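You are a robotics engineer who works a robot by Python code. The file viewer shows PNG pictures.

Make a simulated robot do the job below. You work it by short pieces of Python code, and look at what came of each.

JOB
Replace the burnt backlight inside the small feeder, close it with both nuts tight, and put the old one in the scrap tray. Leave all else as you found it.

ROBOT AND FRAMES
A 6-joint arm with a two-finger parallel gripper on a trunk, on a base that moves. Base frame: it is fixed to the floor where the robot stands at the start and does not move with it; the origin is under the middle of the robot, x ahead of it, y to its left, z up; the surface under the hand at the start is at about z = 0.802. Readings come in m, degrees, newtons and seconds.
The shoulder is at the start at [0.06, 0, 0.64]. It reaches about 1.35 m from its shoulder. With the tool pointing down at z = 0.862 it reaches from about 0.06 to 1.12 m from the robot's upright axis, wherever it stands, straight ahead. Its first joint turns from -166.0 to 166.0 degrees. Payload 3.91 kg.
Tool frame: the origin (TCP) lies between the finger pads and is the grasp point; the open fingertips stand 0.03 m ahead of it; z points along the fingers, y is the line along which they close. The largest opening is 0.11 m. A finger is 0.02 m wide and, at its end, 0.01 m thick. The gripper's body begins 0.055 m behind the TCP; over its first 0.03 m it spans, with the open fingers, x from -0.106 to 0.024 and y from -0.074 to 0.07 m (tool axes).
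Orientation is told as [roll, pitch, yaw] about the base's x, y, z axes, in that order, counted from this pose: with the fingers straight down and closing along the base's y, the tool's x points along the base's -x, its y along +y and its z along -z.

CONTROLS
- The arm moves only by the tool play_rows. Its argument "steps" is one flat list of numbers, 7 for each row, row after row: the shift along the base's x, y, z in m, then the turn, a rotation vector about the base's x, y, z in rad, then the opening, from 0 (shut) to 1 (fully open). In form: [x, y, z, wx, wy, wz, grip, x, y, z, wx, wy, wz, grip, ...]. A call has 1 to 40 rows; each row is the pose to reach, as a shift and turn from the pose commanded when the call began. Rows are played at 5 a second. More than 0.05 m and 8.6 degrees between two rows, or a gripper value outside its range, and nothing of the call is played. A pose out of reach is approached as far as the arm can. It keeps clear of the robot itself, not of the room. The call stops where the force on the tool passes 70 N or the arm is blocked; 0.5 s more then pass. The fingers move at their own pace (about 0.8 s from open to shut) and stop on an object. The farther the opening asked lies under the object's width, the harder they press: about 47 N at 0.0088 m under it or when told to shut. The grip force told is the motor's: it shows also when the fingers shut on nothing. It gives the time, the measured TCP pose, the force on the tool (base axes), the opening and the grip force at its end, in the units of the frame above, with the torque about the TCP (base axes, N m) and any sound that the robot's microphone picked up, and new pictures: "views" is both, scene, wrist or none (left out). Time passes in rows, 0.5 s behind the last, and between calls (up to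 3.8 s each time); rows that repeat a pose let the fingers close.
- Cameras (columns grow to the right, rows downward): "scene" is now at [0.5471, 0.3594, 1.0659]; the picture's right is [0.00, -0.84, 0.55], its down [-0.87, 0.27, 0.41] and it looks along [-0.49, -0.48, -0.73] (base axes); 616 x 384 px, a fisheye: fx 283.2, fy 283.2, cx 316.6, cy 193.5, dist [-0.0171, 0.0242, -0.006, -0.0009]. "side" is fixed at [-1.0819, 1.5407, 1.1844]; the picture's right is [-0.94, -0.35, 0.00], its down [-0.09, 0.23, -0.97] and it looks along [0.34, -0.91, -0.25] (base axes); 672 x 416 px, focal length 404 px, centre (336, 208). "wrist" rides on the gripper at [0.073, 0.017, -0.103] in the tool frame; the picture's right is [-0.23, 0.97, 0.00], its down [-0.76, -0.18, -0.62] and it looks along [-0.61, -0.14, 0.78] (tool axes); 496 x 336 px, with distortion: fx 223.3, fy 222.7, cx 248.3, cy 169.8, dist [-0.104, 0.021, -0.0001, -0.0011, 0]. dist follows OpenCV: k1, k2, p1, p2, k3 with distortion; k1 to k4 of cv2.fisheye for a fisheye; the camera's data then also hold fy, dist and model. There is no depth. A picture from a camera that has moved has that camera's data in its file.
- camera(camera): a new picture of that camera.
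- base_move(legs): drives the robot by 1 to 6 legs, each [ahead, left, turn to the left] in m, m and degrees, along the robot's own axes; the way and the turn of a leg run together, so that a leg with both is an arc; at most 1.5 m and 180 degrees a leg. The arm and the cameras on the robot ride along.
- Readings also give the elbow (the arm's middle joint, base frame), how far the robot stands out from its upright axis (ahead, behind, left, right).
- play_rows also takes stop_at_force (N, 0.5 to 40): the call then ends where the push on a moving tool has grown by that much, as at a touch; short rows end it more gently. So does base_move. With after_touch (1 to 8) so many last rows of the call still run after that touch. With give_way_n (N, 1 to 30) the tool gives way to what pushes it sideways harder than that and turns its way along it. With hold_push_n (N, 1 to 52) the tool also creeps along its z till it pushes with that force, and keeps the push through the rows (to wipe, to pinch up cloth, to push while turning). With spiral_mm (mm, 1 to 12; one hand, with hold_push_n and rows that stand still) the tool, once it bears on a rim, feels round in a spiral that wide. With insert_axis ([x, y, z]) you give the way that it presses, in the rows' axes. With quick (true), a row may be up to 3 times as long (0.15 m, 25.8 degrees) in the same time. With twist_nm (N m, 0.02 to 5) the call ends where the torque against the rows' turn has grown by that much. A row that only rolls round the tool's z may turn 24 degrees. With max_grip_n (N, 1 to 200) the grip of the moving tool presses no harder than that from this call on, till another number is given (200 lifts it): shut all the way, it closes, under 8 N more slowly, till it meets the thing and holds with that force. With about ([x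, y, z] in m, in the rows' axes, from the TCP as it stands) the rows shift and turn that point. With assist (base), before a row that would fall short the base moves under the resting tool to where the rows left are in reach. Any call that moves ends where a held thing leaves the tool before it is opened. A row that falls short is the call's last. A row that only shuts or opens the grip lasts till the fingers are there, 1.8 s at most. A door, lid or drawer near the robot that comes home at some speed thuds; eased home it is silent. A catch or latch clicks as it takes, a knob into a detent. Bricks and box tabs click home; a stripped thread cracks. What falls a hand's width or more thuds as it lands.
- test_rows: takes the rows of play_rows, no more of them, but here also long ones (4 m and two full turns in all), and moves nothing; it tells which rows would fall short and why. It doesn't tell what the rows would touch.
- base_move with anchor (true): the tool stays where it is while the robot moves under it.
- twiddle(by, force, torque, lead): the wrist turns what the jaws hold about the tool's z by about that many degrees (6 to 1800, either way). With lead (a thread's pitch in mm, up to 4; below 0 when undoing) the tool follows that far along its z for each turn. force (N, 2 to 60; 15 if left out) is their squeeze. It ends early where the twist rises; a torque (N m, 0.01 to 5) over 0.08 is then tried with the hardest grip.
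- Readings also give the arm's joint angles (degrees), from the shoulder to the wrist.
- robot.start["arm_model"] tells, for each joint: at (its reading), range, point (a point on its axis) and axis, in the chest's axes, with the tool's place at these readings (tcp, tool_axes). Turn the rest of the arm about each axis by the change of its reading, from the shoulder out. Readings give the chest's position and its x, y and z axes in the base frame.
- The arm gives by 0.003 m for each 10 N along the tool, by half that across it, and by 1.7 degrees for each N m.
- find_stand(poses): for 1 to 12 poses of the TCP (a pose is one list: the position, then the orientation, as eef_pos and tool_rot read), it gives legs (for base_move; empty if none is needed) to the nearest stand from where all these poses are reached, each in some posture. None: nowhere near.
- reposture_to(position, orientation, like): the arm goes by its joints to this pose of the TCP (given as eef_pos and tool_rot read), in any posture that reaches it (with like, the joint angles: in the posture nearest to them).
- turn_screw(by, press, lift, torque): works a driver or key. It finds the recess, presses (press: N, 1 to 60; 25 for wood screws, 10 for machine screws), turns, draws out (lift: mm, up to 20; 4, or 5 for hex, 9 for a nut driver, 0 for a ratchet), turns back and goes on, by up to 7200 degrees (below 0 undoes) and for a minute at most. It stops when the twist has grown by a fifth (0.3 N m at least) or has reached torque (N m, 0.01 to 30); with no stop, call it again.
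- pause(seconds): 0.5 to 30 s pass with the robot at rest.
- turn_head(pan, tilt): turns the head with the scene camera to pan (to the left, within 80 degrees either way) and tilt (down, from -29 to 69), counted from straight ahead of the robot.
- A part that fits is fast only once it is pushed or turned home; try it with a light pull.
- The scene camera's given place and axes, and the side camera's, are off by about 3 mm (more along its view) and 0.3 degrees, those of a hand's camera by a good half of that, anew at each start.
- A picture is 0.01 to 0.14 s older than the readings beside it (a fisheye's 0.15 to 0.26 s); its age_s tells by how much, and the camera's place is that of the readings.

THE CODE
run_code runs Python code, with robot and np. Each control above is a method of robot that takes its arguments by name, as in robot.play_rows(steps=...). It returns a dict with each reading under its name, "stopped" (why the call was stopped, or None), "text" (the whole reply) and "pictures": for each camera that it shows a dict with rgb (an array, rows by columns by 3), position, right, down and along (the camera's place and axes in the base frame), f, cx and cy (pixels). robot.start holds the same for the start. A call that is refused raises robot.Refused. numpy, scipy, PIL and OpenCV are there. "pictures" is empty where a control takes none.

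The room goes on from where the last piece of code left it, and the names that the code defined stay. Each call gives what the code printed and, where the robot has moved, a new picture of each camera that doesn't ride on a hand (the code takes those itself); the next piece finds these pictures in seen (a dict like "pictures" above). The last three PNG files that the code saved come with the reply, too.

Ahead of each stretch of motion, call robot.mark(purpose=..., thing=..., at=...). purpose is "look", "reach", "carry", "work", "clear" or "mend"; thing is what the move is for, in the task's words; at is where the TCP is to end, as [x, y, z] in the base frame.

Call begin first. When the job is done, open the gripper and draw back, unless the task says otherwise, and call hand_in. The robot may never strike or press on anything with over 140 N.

Request:
begin()

```text
The code runs in /workdir/runs/start0.
clock: 0.0
eef_pos: [0.4839, 0.4081, 1.0125]
tool_rot: [-0.2, 0.2, 0.1]
force: [-0.3, -0.2, -0.1]
torque: [0.01, 0.03, -0.07]
opening: 0.1101
grasp_force: 0.0
joint angles: [-44.0, -0.9, 0.0, 97.2, 0.0, 83.6, 44.0]
elbow: [0.0866, 0.0271, 1.2343]
robot x, y, heading: [-0.0012, -0.0002, 0.1]
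stands out: [0.595, 0.305, 0.479, 0.305]
chest position: [0.0612, 0.0016, 0.6391]
chest axes: [[1.0, 0.0, -0.0024], [0.0, 1.0, -0.0014], [0.0024, 0.0014, 1.0]]
head pan, tilt: [-33.0, 29.3]
at 0 s; pictures: scene, side
```

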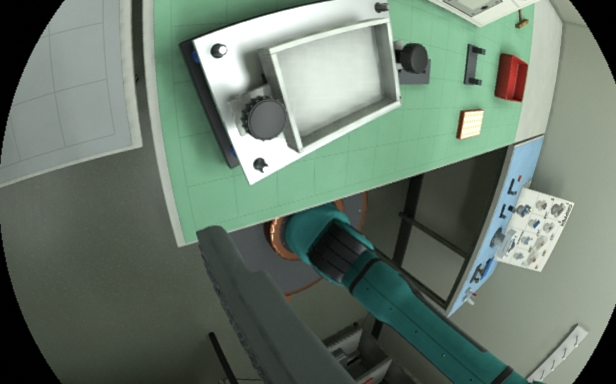

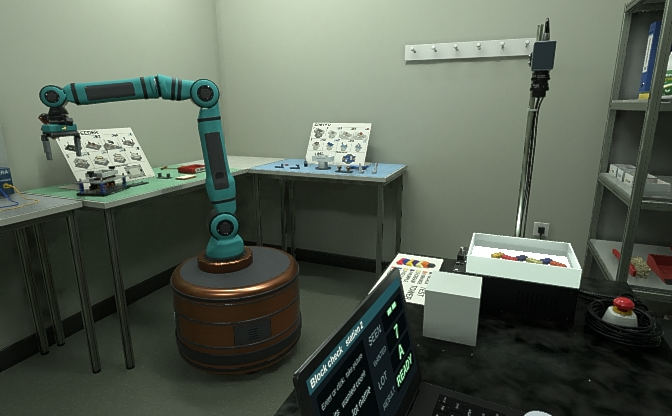

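```python
from PIL import Image
print(robot.start.keys())
for k,v in robot.start.items():
    if k!='pictures': print(k, v)
P={}
for c in ['scene','side','wrist']:
    r=robot.camera(camera=c)
    p=r['pictures'][c]; P[c]=p
    print(c,{k:v for k,v in p.items() if k!='rgb'})
    im=Image.fromarray(p['rgb']); im.resize((im.width*2,im.height*2),Image.LANCZOS).save(c+'.png')
```

```text
dict_keys(['stopped', 'text', 'clock', 'eef_pos', 'tool_rot', 'force', 'torque', 'opening', 'grasp_force', 'joint angles', 'elbow', 'robot x, y, heading', 'stands out', 'chest position', 'chest axes', 'head pan, tilt', 'pictures', 'arm_model'])
stopped None
text clock: 0.0
eef_pos: [0.4839, 0.4081, 1.0125]
tool_rot: [-0.2, 0.2, 0.1]
force: [-0.3, -0.2, -0.1]
torque: [0.01, 0.03, -0.07]
opening: 0.1101
grasp_force: 0.0
joint angles: [-44.0, -0.9, 0.0, 97.2, 0.0, 83.6, 44.0]
elbow: [0.0866, 0.0271, 1.2343]
robot x, y, heading: [-0.0012, -0.0002, 0.1]
stands out: [0.595, 0.305, 0.479, 0.305]
chest position: [0.0612, 0.0016, 0.6391]
chest axes: [[1.0, 0.0, -0.0024], [0.0, 1.0, -0.0014], [0.0024, 0.0014, 1.0]]
head pan, tilt: [-33.0, 29.3]
clock 0.0
eef_pos [0.4839, 0.4081, 1.0125]
tool_rot [-0.2, 0.2, 0.1]
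force [-0.3, -0.2, -0.1]
torque [0.01, 0.03, -0.07]
opening 0.1101
grasp_force 0.0
joint angles [-44.0, -0.9, 0.0, 97.2, 0.0, 83.6, 44.0]
elbow [0.0866, 0.0271, 1.2343]
robot x, y, heading [-0.0012, -0.0002, 0.1]
stands out [0.595, 0.305, 0.479, 0.305]
chest position [0.0612, 0.0016, 0.6391]
chest axes [[1.0, 0.0, -0.0024], [0.0, 1.0, -0.0014], [0.0024, 0.0014, 1.0]]
head pan, tilt [-33.0, 29.3]
arm_model {'at': [-44.02, -0.89, 0.0, 97.19, -0.04, 83.63, 44.02], 'range': [[-164.0, 164.0], [-84.0, 118.0], [0.0, 0.0], [2.0, 147.0], [-164.0, 164.0], [-115.0, 115.0], [-172.0, 172.0]], 'point': [[-0.0012, -0.0007, -0.1493], [-0.0015, -0.0009, 0.0007], [-0.0039, -0.0031, 0.1785], [0.0237, 0.024, 0.5942], [0.1524, 0.1485, 0.6214], [0.4185, 0.4055, 0.5816], [0.4188, 0.4057, 0.5116]], 'axis': [[0.0024, 0.0014, -1.0], [-0.6949, 0.7191, -0.0007], [0.0, 0.0, 0.0], [-0.6949, 0.7191, -0.0007], [0.715, 0.6909, -0.1071], [-0.695, 0.719, -0.0014], [0.0038, 0.0017, -1.0]], 'slides': [False, False, False, False, False, False, False], 'tcp': [0.4193, 0.4059, 0.3766], 'tool_axes': [[-1.0, -0.0001, -0.0038], [-0.0001, 1.0, 0.0017], [0.0038, 0.0017, -1.0]]}
scene {'position': array([0.5471, 0.3594, 1.0659]), 'right': array([ 6.000e-04, -8.383e-01,  5.451e-01]), 'down': array([-0.8721,  0.2663,  0.4105]), 'along': array([-0.4893, -0.4757, -0.731 ]), 'f': 283.2, 'cx': 316.6, 'cy': 193.5, 'fy': 283.2, 'dist': array([-0.0171,  0.0242, -0.006 , -0.0009]), 'model': 'fisheye', 'age_s': 0.234}
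side {'position': array([-1.0819,  1.5407,  1.1844]), 'right': array([-0.9361, -0.3517,  0.    ]), 'down': array([-0.0867,  0.2307, -0.9691]), 'along': array([ 0.3409, -0.9072, -0.2465]), 'f': 403.6, 'cx': 336.0, 'cy': 208.0, 'age_s': 0.062}
wrist {'position': array([0.4108, 0.4256, 1.1148]), 'right': array([ 0.2267,  0.974 , -0.002 ]), 'down': array([ 0.7616, -0.1761,  0.6236]), 'along': array([ 0.607 , -0.1429, -0.7817]), 'f': 223.3, 'cx': 248.3, 'cy': 169.8, 'fy': 222.7, 'dist': array([-1.04e-01,  2.10e-02, -1.00e-04, -1.10e-03,  0.00e+00]), 'model': 'radial', 'age_s': 0.051}
at 0 s; pictures: scene.png, side.png, wrist.png
```

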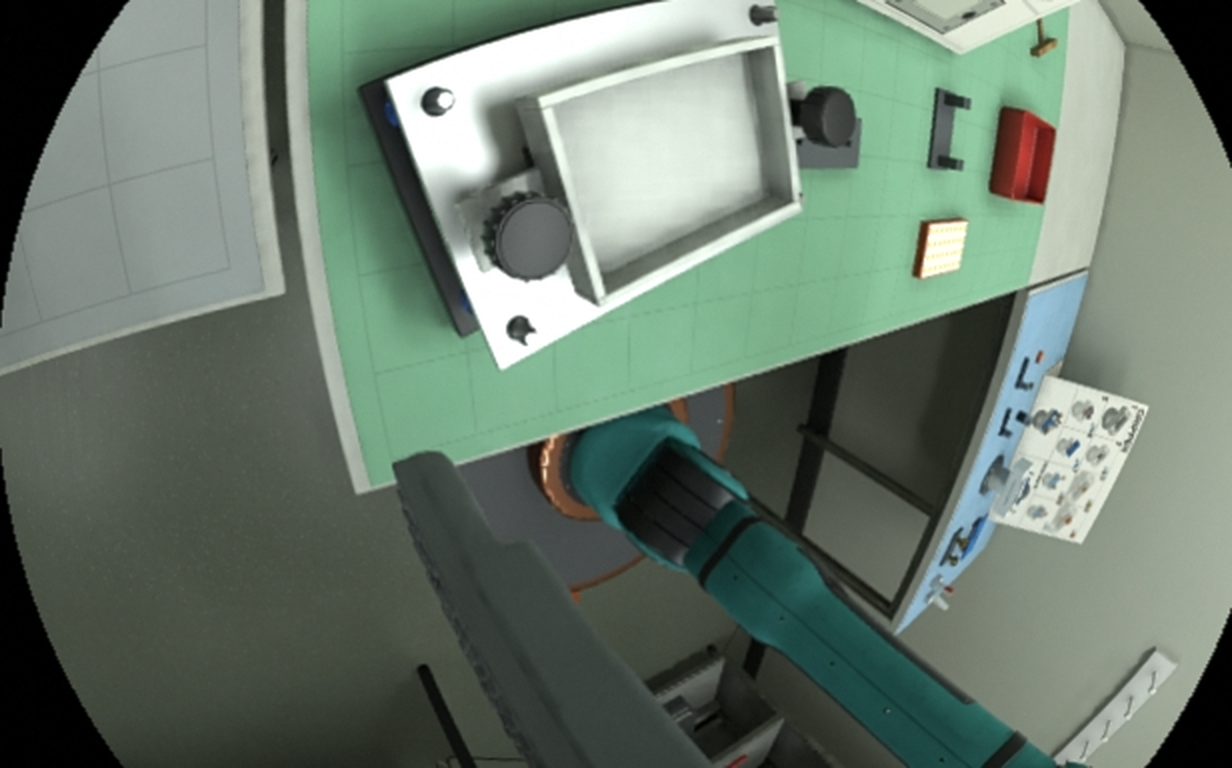

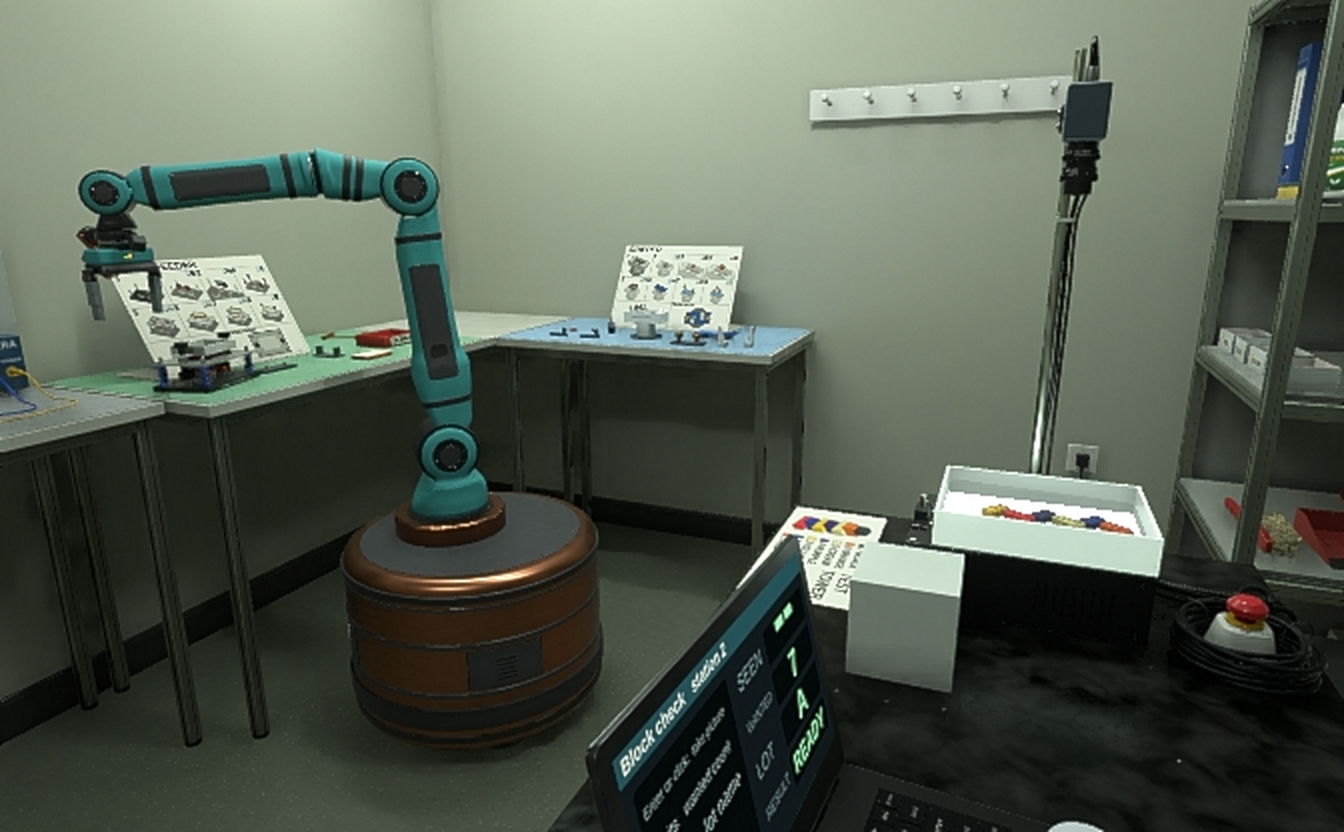

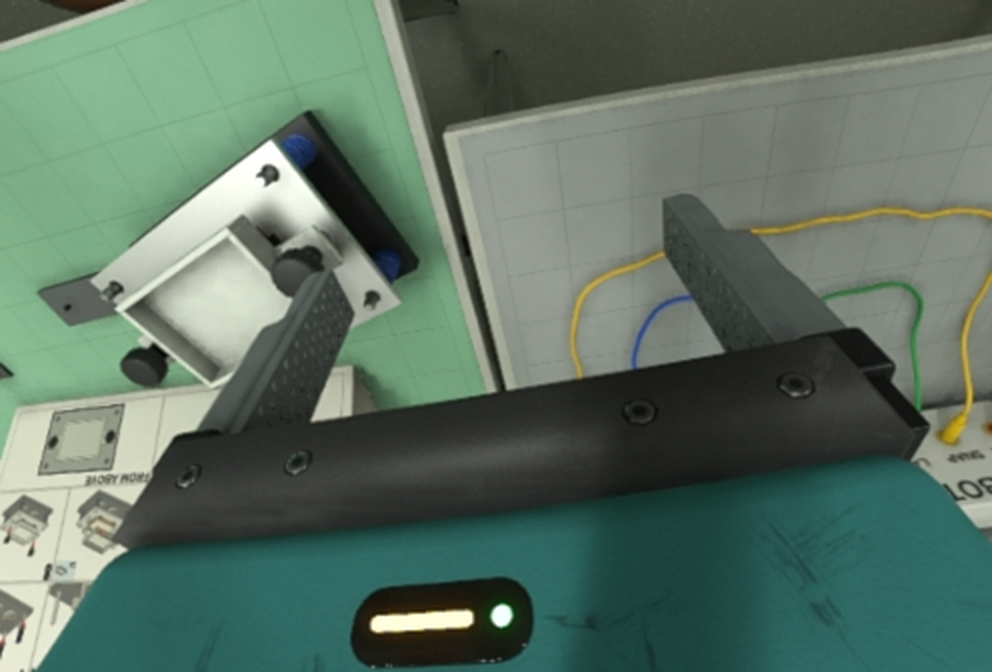

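```python
import cv2
def crop(p,box,s,name):
    im=Image.fromarray(p['rgb'] if isinstance(p,dict) else p).crop(box); im=im.resize((int(im.width*s),int(im.height*s)),Image.BICUBIC); im.save(name)
def avg(c,n=8):
    ps=[robot.camera(camera=c)['pictures'][c] for i in range(n)]
    p=dict(ps[-1]); p['rgb']=np.clip(np.mean([q['rgb'].astype(float) for q in ps],0)+.5,0,255).astype(np.uint8); return p
S0=avg('side');C0=avg('scene');W0=avg('wrist')
crop(S0,(40,110,230,220),7,'a.png')
crop(W0,(0,40,230,336),4,'b.png')
crop(C0,(160,0,560,200),3.5,'c.png')
```

```text
at 0 s; pictures: a.png, b.png, c.png
```

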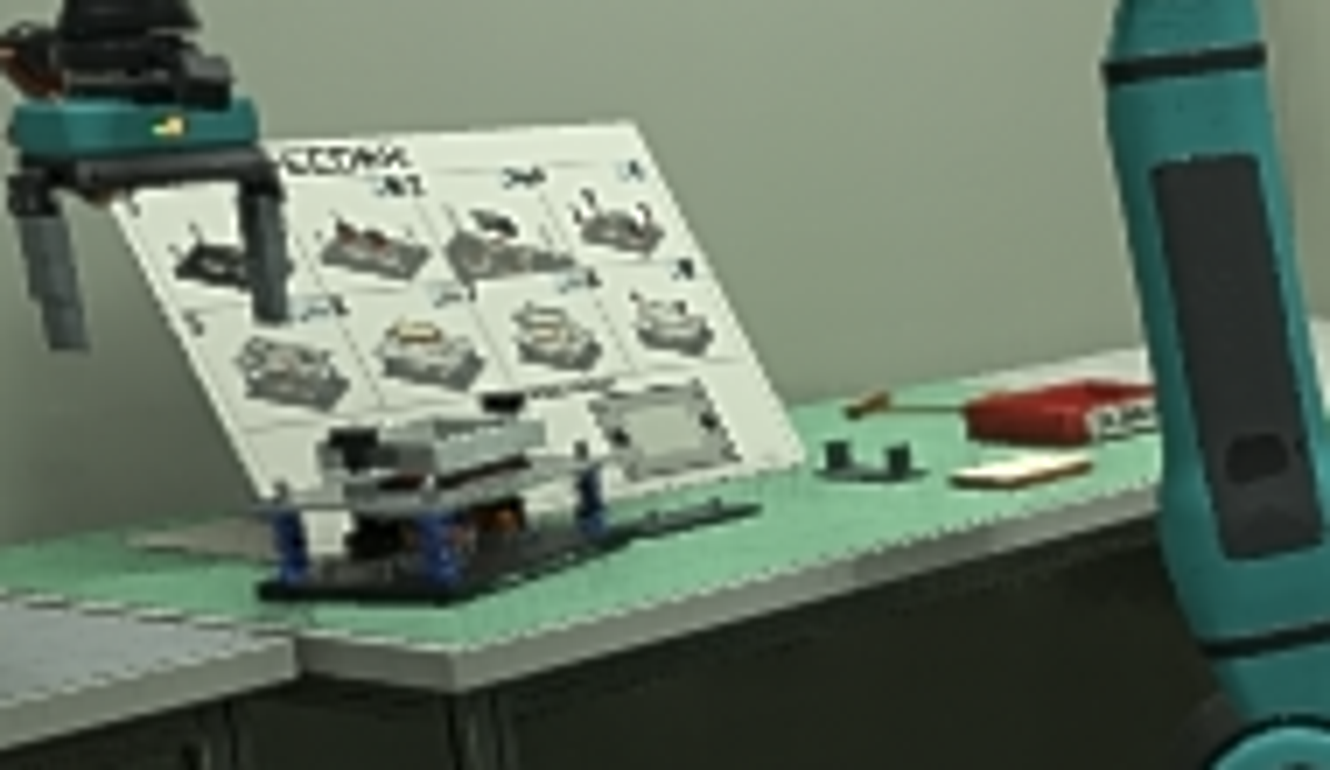

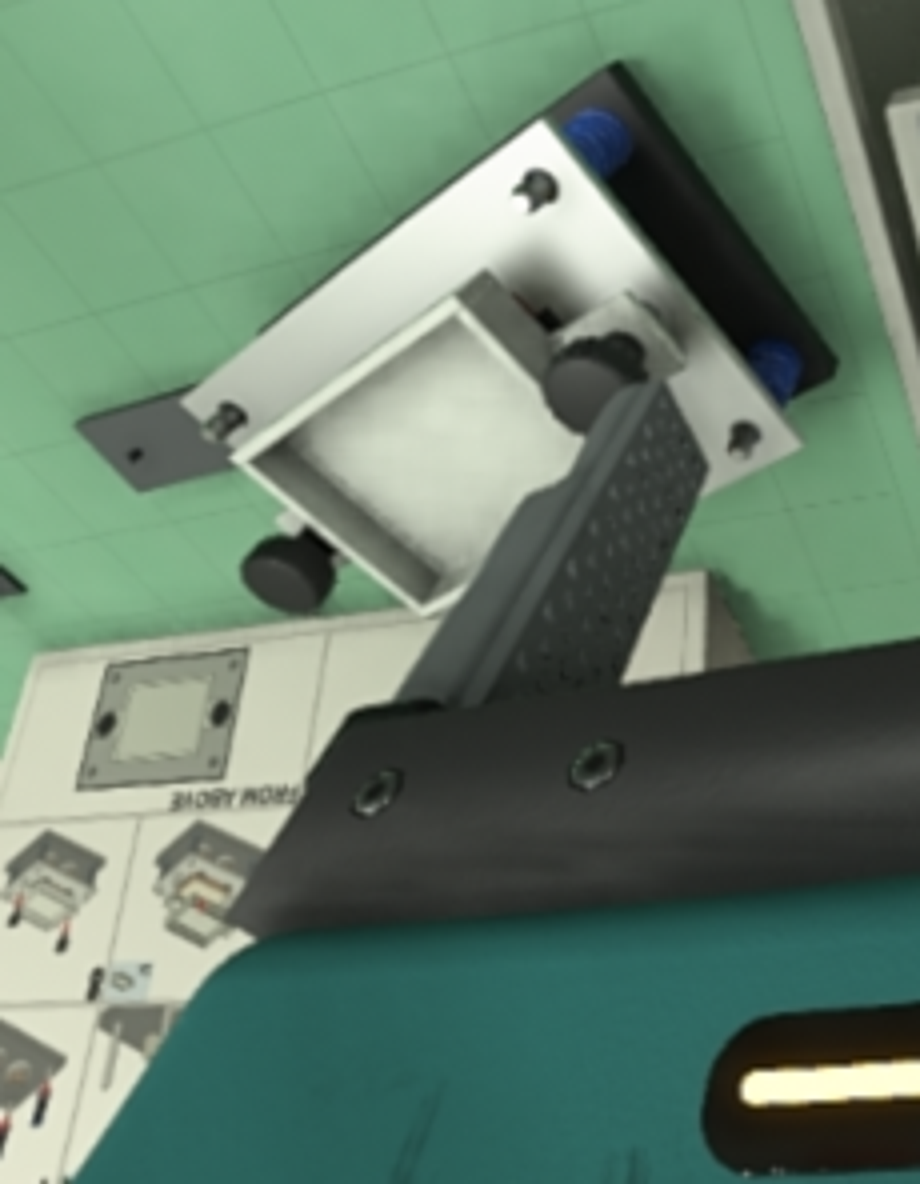

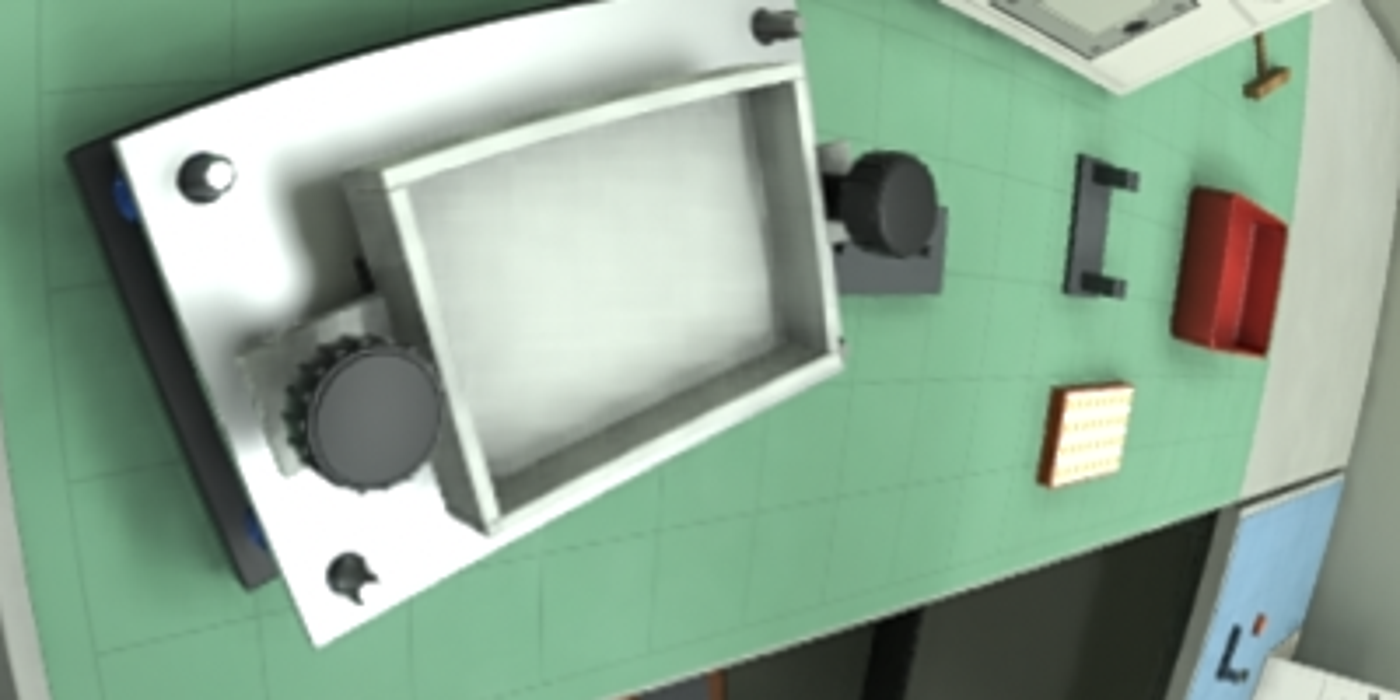

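```python
from scipy.spatial.transform import Rotation as Rot
def Kof(p): return np.array([[p['f'],0,p['cx']],[0,p.get('fy',p['f']),p['cy']],[0,0,1.]])
def Rof(p): return np.array([p['right'],p['down'],p['along']])
def ray(p,u,v):
    K=Kof(p); pt=np.array([[[u,v]]],float)
    if p.get('model')=='fisheye':
        x=(u-K[0,2])/K[0,0]; y=(v-K[1,2])/K[1,1]; td=np.hypot(x,y); k=p['dist']; t=td
        for i in range(30):
            t=t-(t*(1+k[0]*t**2+k[1]*t**4+k[2]*t**6+k[3]*t**8)-td)/(1+3*k[0]*t**2+5*k[1]*t**4+7*k[2]*t**6+9*k[3]*t**8)
        d=np.array([np.sin(t)*x/max(td,1e-9),np.sin(t)*y/max(td,1e-9),np.cos(t)])
    elif p.get('model')=='radial':
        n=cv2.undistortPointsIter(pt,K,np.array(p['dist']),None,None,(3,100,1e-9))[0,0]; d=np.array([n[0],n[1],1])
    else: d=np.array([(u-K[0,2])/K[0,0],(v-K[1,2])/K[1,1],1])
    d=Rof(p).T@d; return np.array(p['position'],float),d/np.linalg.norm(d)
def proj(p,X):
    X=np.asarray(X,float); sh=X.shape[:-1]; c=(X.reshape(-1,3)-p['position'])@Rof(p).T; K=Kof(p)
    if p.get('model')=='fisheye':
        r=np.hypot(c[:,0],c[:,1]); t=np.arctan2(r,c[:,2]); k=p['dist']; td=t*(1+k[0]*t**2+k[1]*t**4+k[2]*t**6+k[3]*t**8)
        x=c[:,0]/np.maximum(r,1e-9)*td; y=c[:,1]/np.maximum(r,1e-9)*td
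        x[t>1.5]=99
    else:
        z=np.maximum(c[:,2],1e-6); x=c[:,0]/z; y=c[:,1]/z
        if p.get('model')=='radial':
            k1,k2,p1,p2,k3=p['dist']; r2=x*x+y*y; f=1+k1*r2+k2*r2**2+k3*r2**3
            x,y=x*f+2*p1*x*y+p2*(r2+2*x*x), y*f+p1*(r2+2*y*y)+2*p2*x*y
    return np.stack([x*K[0,0]+K[0,2],y*K[1,1]+K[1,2]],-1).reshape(sh+(2,))
def onz(p,u,v,z):
    o,d=ray(p,u,v); return o+d*(z-o[2])/d[2]
def tri(*obs):
    A=np.zeros((3,3));b=np.zeros(3);rs=[]
    for p,u,v in obs:
        o,d=ray(p,u,v); M=np.eye(3)-np.outer(d,d); A+=M;b+=M@o; rs.append((o,M))
    X=np.linalg.solve(A,b); return X.round(4),[round(float(np.linalg.norm(M@(X-o))),4) for o,M in rs]
def ortho(p,z,xr,yr,res=0.0005,name=None,grid=0.05):
    # picture up = +x, left = +y
    xs=np.arange(xr[1],xr[0],-res); ys=np.arange(yr[1],yr[0],-res)
    Y,X=np.meshgrid(ys,xs); uv=proj(p,np.stack([X,Y,np.full_like(X,z)],-1)).astype(np.float32)
    uv=np.clip(uv,-1000,3000)
    im=cv2.remap(p['rgb'],uv[...,0],uv[...,1],cv2.INTER_CUBIC)
    if grid:
        ov=im.copy()
        for x in np.arange(np.ceil(xr[0]/grid)*grid,xr[1],grid):
            r=int(round((xr[1]-x)/res)); cv2.line(ov,(0,r),(im.shape[1],r),(255,255,0),1); cv2.putText(im,'%.3f'%x,(2,r-2),0,0.4,(255,0,0),1);cv2.putText(ov,'%.3f'%x,(2,r-2),0,0.4,(255,0,0),1)
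        for y in np.arange(np.ceil(yr[0]/grid)*grid,yr[1],grid):
            c=int(round((yr[1]-y)/res)); cv2.line(ov,(c,0),(c,im.shape[0]),(255,255,0),1); cv2.putText(im,'%.3f'%y,(c+2,12),0,0.4,(255,0,0),1);cv2.putText(ov,'%.3f'%y,(c+2,12),0,0.4,(255,0,0),1)
        im=cv2.addWeighted(im,0.7,ov,0.3,0)
    if name: Image.fromarray(im).save(name)
    return im
np.set_printoptions(suppress=True,precision=4,linewidth=150)
c=lambda x,y:(C0,160+x/3.5-.5,y/3.5-.5)
w=lambda x,y:(W0,x/4-.5,40+y/4-.5)
s=lambda x,y:(S0,40+x/7-.5,110+y/7-.5)
print('nutA top',tri(c(376,422),w(592,392)))
print('nutB top',tri(c(907,203),w(284,578)))
print('tray c1',tri(c(492,533),w(456,297)))
print('tray c2',tri(c(842,366),w(231,458)))
print('tray c3',tri(c(803,66),w(424,616)))
print('plate c1',tri(c(320,647),w(545,119)))
print('plate c4',tri(c(116,141),w(802,446)))
print('base c1',tri(c(246,586),w(618,64)))
print('pinplate',tri(c(941,293),w(78,424)),tri(c(946,208),w(139,490)))
ortho(C0,0.802,(0.2,0.8),(-0.45,0.45),0.0007,'a.png')
ortho(W0,0.802,(0.2,0.8),(-0.2,0.45),0.0007,'b.png')
```

```text
nutA top (array([0.5036, 0.2917, 0.9069]), [0.0008, 0.0008])
nutB top (array([0.545 , 0.1433, 0.9026]), [0.0, 0.0])
tray c1 (array([0.4722, 0.2619, 0.8954]), [0.001, 0.001])
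tray c2 (array([0.4999, 0.1576, 0.8974]), [0.0009, 0.0009])
tray c3 (array([0.5768, 0.1769, 0.8959]), [0.0008, 0.0008])
plate c1 (array([0.4405, 0.2928, 0.8644]), [0.0006, 0.0006])
plate c4 (array([0.5591, 0.3255, 0.8649]), [0.0017, 0.0017])
base c1 (array([0.4376, 0.2956, 0.8107]), [0.0003, 0.0003])
pinplate (array([ 0.5045, -0.0206,  0.8031]), [0.001, 0.001]) (array([ 0.5435, -0.0246,  0.8001]), [0.0017, 0.0017])
at 0 s; pictures: a.png, b.png
```

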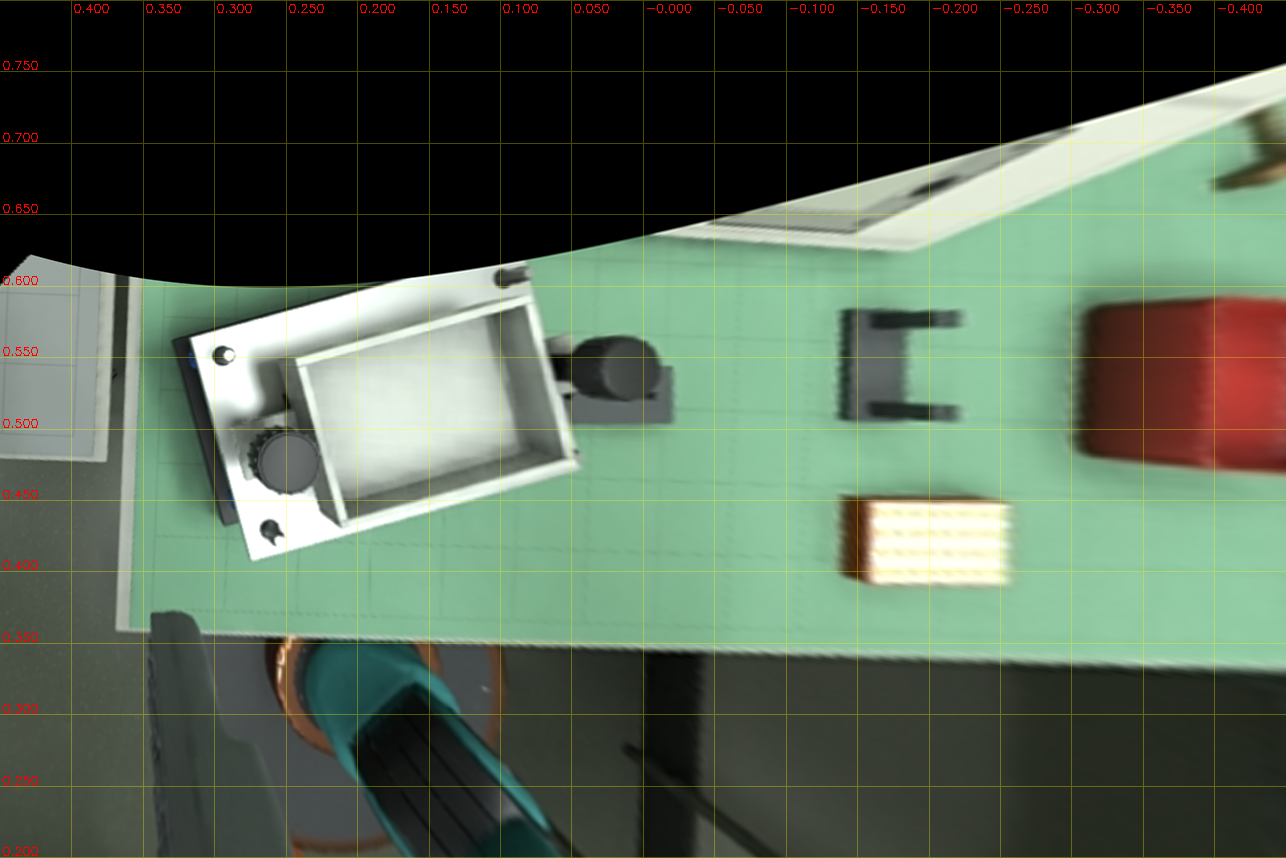

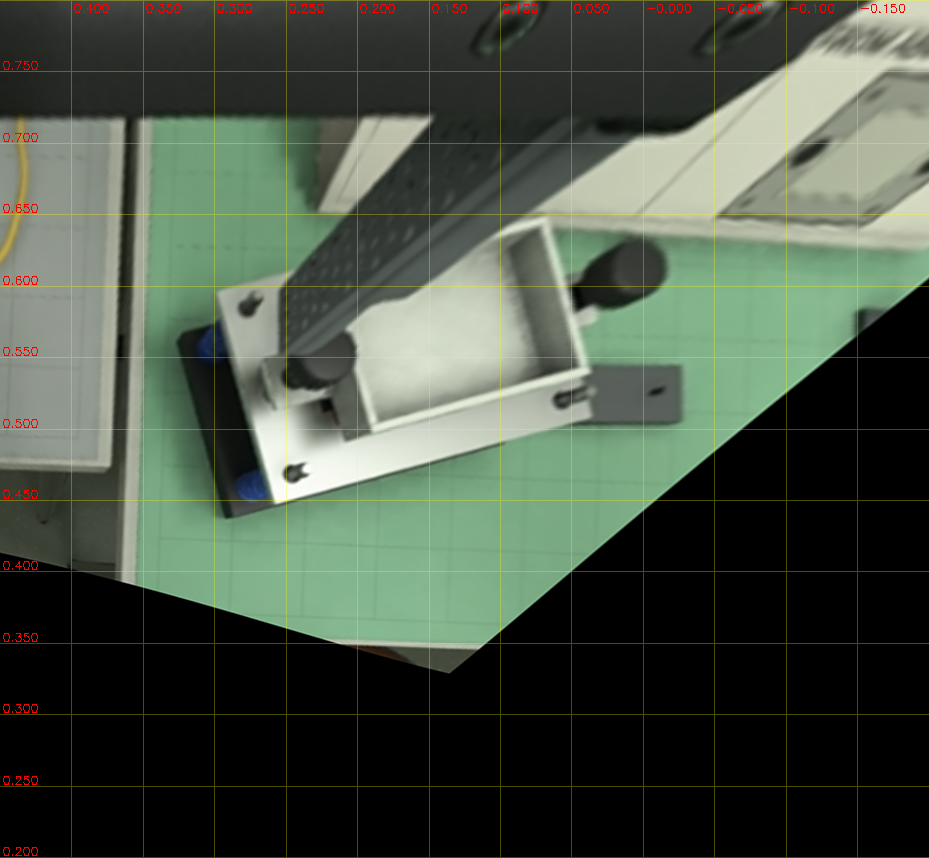

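```python
R0=np.diag([-1.,1,-1])
ST={'r':robot.start,'g':1.0}
def Rt(rpy): return Rot.from_euler('xyz',rpy,degrees=True)
def show(r):
    print({k:r.get(k) for k in ['stopped','clock','eef_pos','tool_rot','force','torque','opening','grasp_force','joint angles']})
    ex=[l for l in r['text'].split('\n') if not any(l.startswith(k) for k in ['clock','eef_pos','tool_rot','force:','torque:','opening','grasp_force','joint angles','elbow','robot x','stands out','chest','head pan'])]
    if ex: print(ex)
def upd(r): ST['r']=r; show(r); return r
def cur(): return np.array(ST['r']['eef_pos'],float),np.array(ST['r']['tool_rot'],float)
def plan(wps,v=0.2,wv=38,smooth=1.0,minrows=1):
    # wps: (pos, yaw or rpy, opening m); returns absolute samples (pos, rpy, open) at 5 Hz, corners rounded
    p,e=cur(); pts=[np.r_[p,e,ST['g']*0.11]]; T=[0]
    for w in wps:
        pos,ori,op=w[:3]; vv=w[3] if len(w)>3 else v
        l=pts[-1]
        pos=l[:3] if pos is None else np.array(pos,float)
        ori=l[3:6] if ori is None else (np.array([0,0,ori],float) if np.isscalar(ori) else np.array(ori,float))
        op=l[6] if op is None else op
        pts.append(np.r_[pos,ori,op])
        T.append(T[-1]+max(np.linalg.norm(pos-l[:3])/vv,np.linalg.norm(ori-l[3:6])/wv,0.2))
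    pts=np.array(pts); dt=0.01; k=int(30*smooth)+1
    tt=np.arange(-k*dt,T[-1]+k*dt+dt,dt)
    D=np.stack([np.convolve(np.interp(tt,T,pts[:,i]),np.ones(k)/k,'valid') for i in range(7)],1)
    n=max(minrows,int(np.ceil(len(D)*dt/0.2))); idx=np.round(np.linspace(0,len(D)-1,n+1)).astype(int)[1:]
    D=D[idx]; D[-1]=pts[-1]; return D
def rows_of(D):
    p,e=cur(); out=[]
    for d in D:
        out+=list(d[:3]-p)+list((Rt(d[3:6])*Rt(e).inv()).as_rotvec())+[float(np.clip(d[6]/0.11,0,1))]
    return [float(x) for x in out]
def go(wps,v=0.2,wv=38,smooth=1.0,test=False,minrows=1,**kw):
    D=plan(wps,v,wv,smooth,minrows); st=rows_of(D)
    if test: print(len(D),robot.test_rows(steps=st)['text']); return D
    r=robot.play_rows(steps=st,**kw); ST['g']=st[-1]; return upd(r)
def look(n=6): return avg('scene',n),avg('wrist',n)
def save(p,name,s=2): 
    im=Image.fromarray(p['rgb']); im.resize((int(im.width*s),int(im.height*s)),Image.BICUBIC).save(name)
# sheet top
o,d=ray(*s(634,123)); bl=np.array([0.652,0.227,0.802]); br=np.array([0.627,-0.19,0.802]); n=(bl-br)/np.linalg.norm(bl-br)
print('sheet top right',o+d*((br-o)@n)/(d@n))
go([([0.5036,0.2917,0.985],105,0.05)],test=True)
robot.mark(purpose='reach',thing='left nut of the feeder',at=[0.5036,0.2917,0.93])
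go([([0.5036,0.2917,0.985],105,0.05)])
C1,W1=look(); save(C1,'a.png'); save(W1,'b.png',2.5)
print({k:v for k,v in C1.items() if k!='rgb'})
```

```text
sheet top right [ 0.7983 -0.2003  1.067 ]
16 every row is in reach
{'stopped': None, 'clock': 4.3, 'eef_pos': [0.5034, 0.292, 0.9854], 'tool_rot': [0.5, -0.2, 105.0], 'force': [-0.2, 0.5, 0.4], 'torque': [0.0, -0.03, -0.03], 'opening': 0.0507, 'grasp_force': 0.0, 'joint angles': [-33.3, -6.2, 0.0, 105.4, 0.2, 81.1, -71.7]}
["joints allow a turn about the tool's z of: [240.0, -100.0]"]
{'position': array([0.535 , 0.3652, 1.0392]), 'right': array([0.8151, 0.2177, 0.5369]), 'down': array([-0.027 , -0.9115,  0.4105]), 'along': array([ 0.5787, -0.349 , -0.737 ]), 'f': 283.2, 'cx': 316.6, 'cy': 193.5, 'fy': 283.2, 'dist': array([-0.0171,  0.0242, -0.006 , -0.0009]), 'model': 'fisheye', 'age_s': 0.233}
at 4 s; pictures: scene, side, a.png, b.png
```

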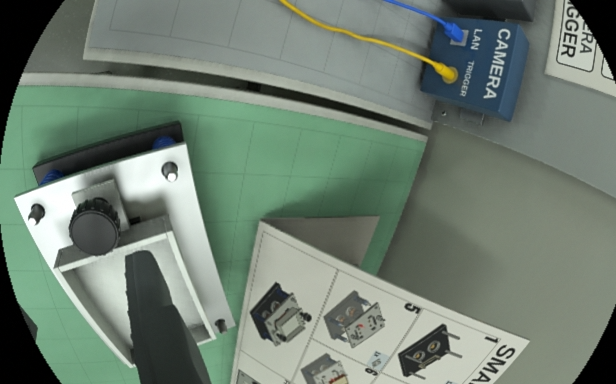

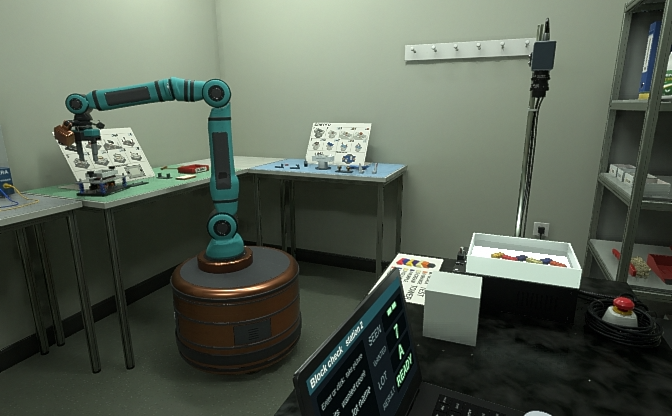

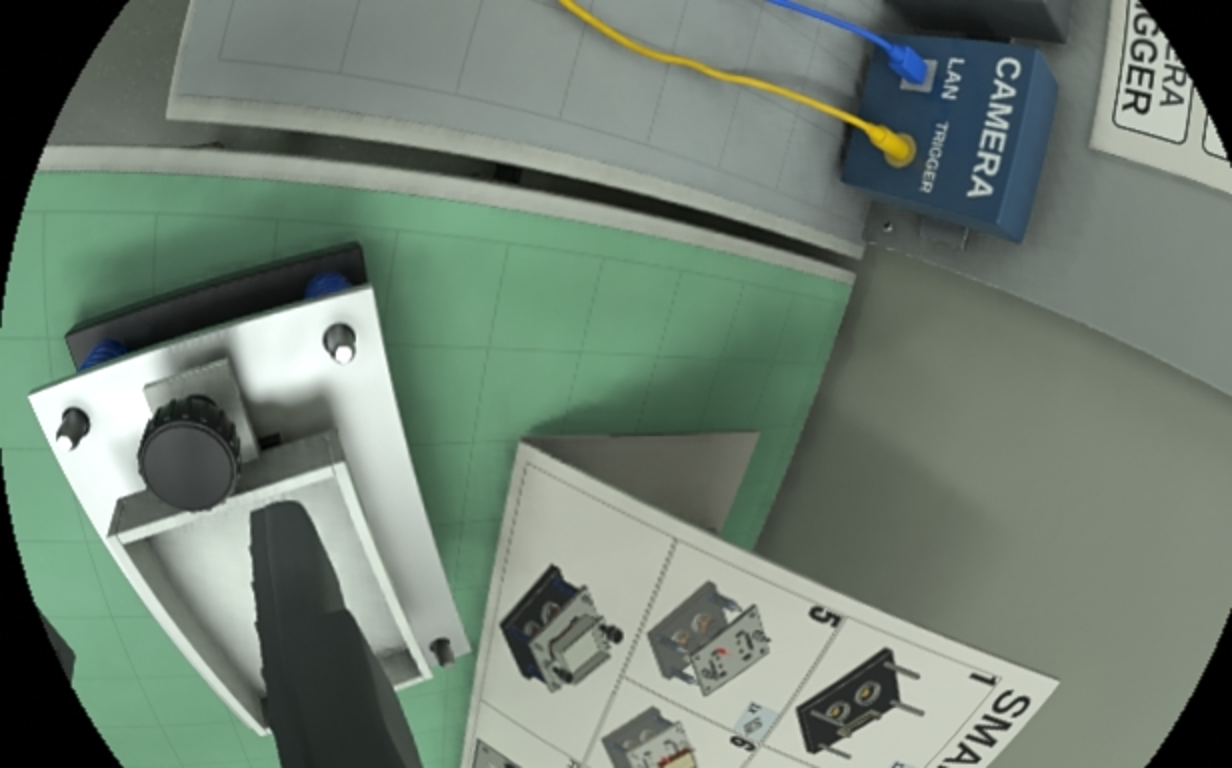

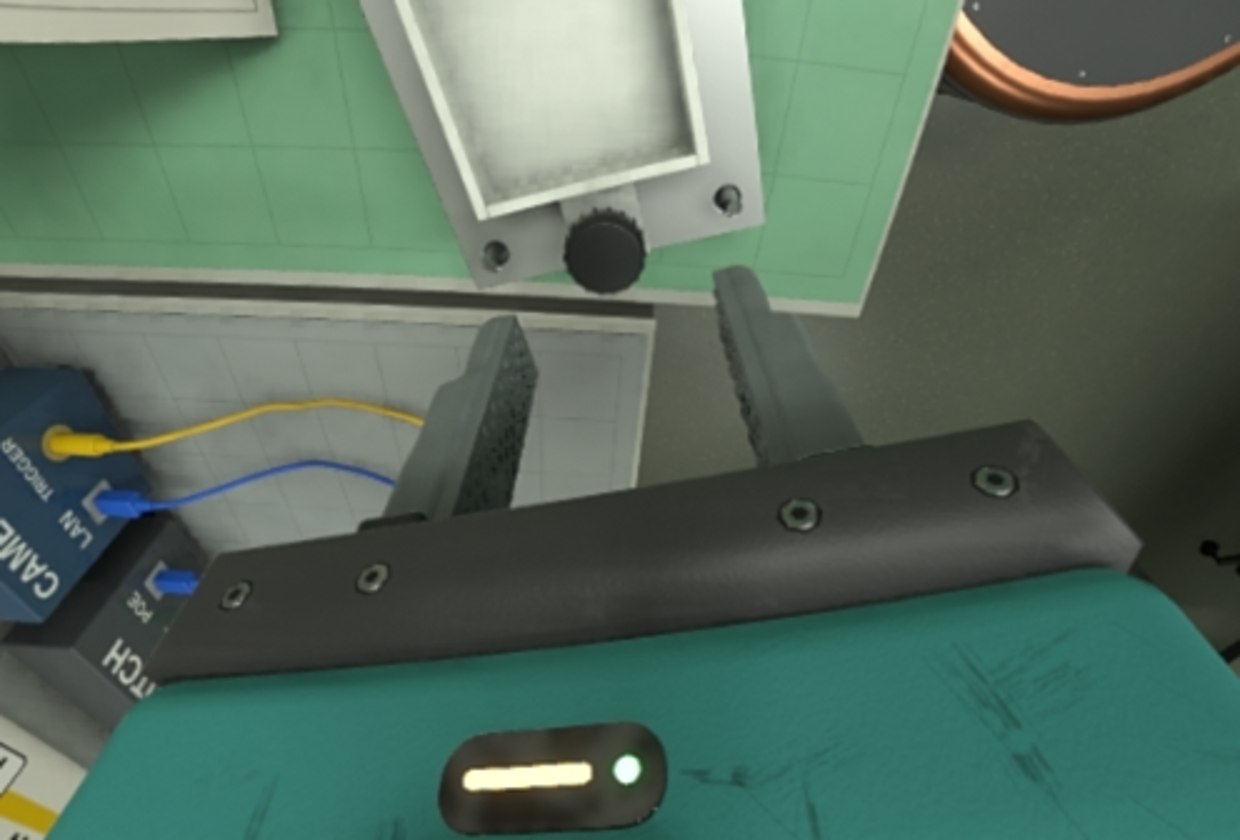

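```python
def zoom(p,box,s,name,pts=None,tick=10):
    x0,y0,x1,y1=box
    im=np.array(Image.fromarray(p['rgb']).crop(box).resize((int((x1-x0)*s),int((y1-y0)*s)),Image.BICUBIC))
    if 'gamma' in p: im=(255*(im/255.)**p['gamma']).astype(np.uint8)
    if pts is not None:
        for u,v in proj(p,np.array(pts)).reshape(-1,2):
            if abs(u)<5000 and abs(v)<5000: cv2.circle(im,(int(round((u+.5-x0)*s)),int(round((v+.5-y0)*s))),2,(255,0,0),-1)
    Image.fromarray(im).save(name)
    return lambda x,y:(p,x0+x/s-.5,y0+y/s-.5)
c1=zoom(dict(C1,gamma=0.7),(0,110,250,384),4.5,'a.png')
w1=zoom(dict(W1,gamma=0.7),(170,40,320,130),8,'b.png')
c0=zoom(dict(C0,gamma=0.7),(170,25,330,195),7,'c.png')
```

```text
at 4 s; pictures: a.png, b.png, c.png
```

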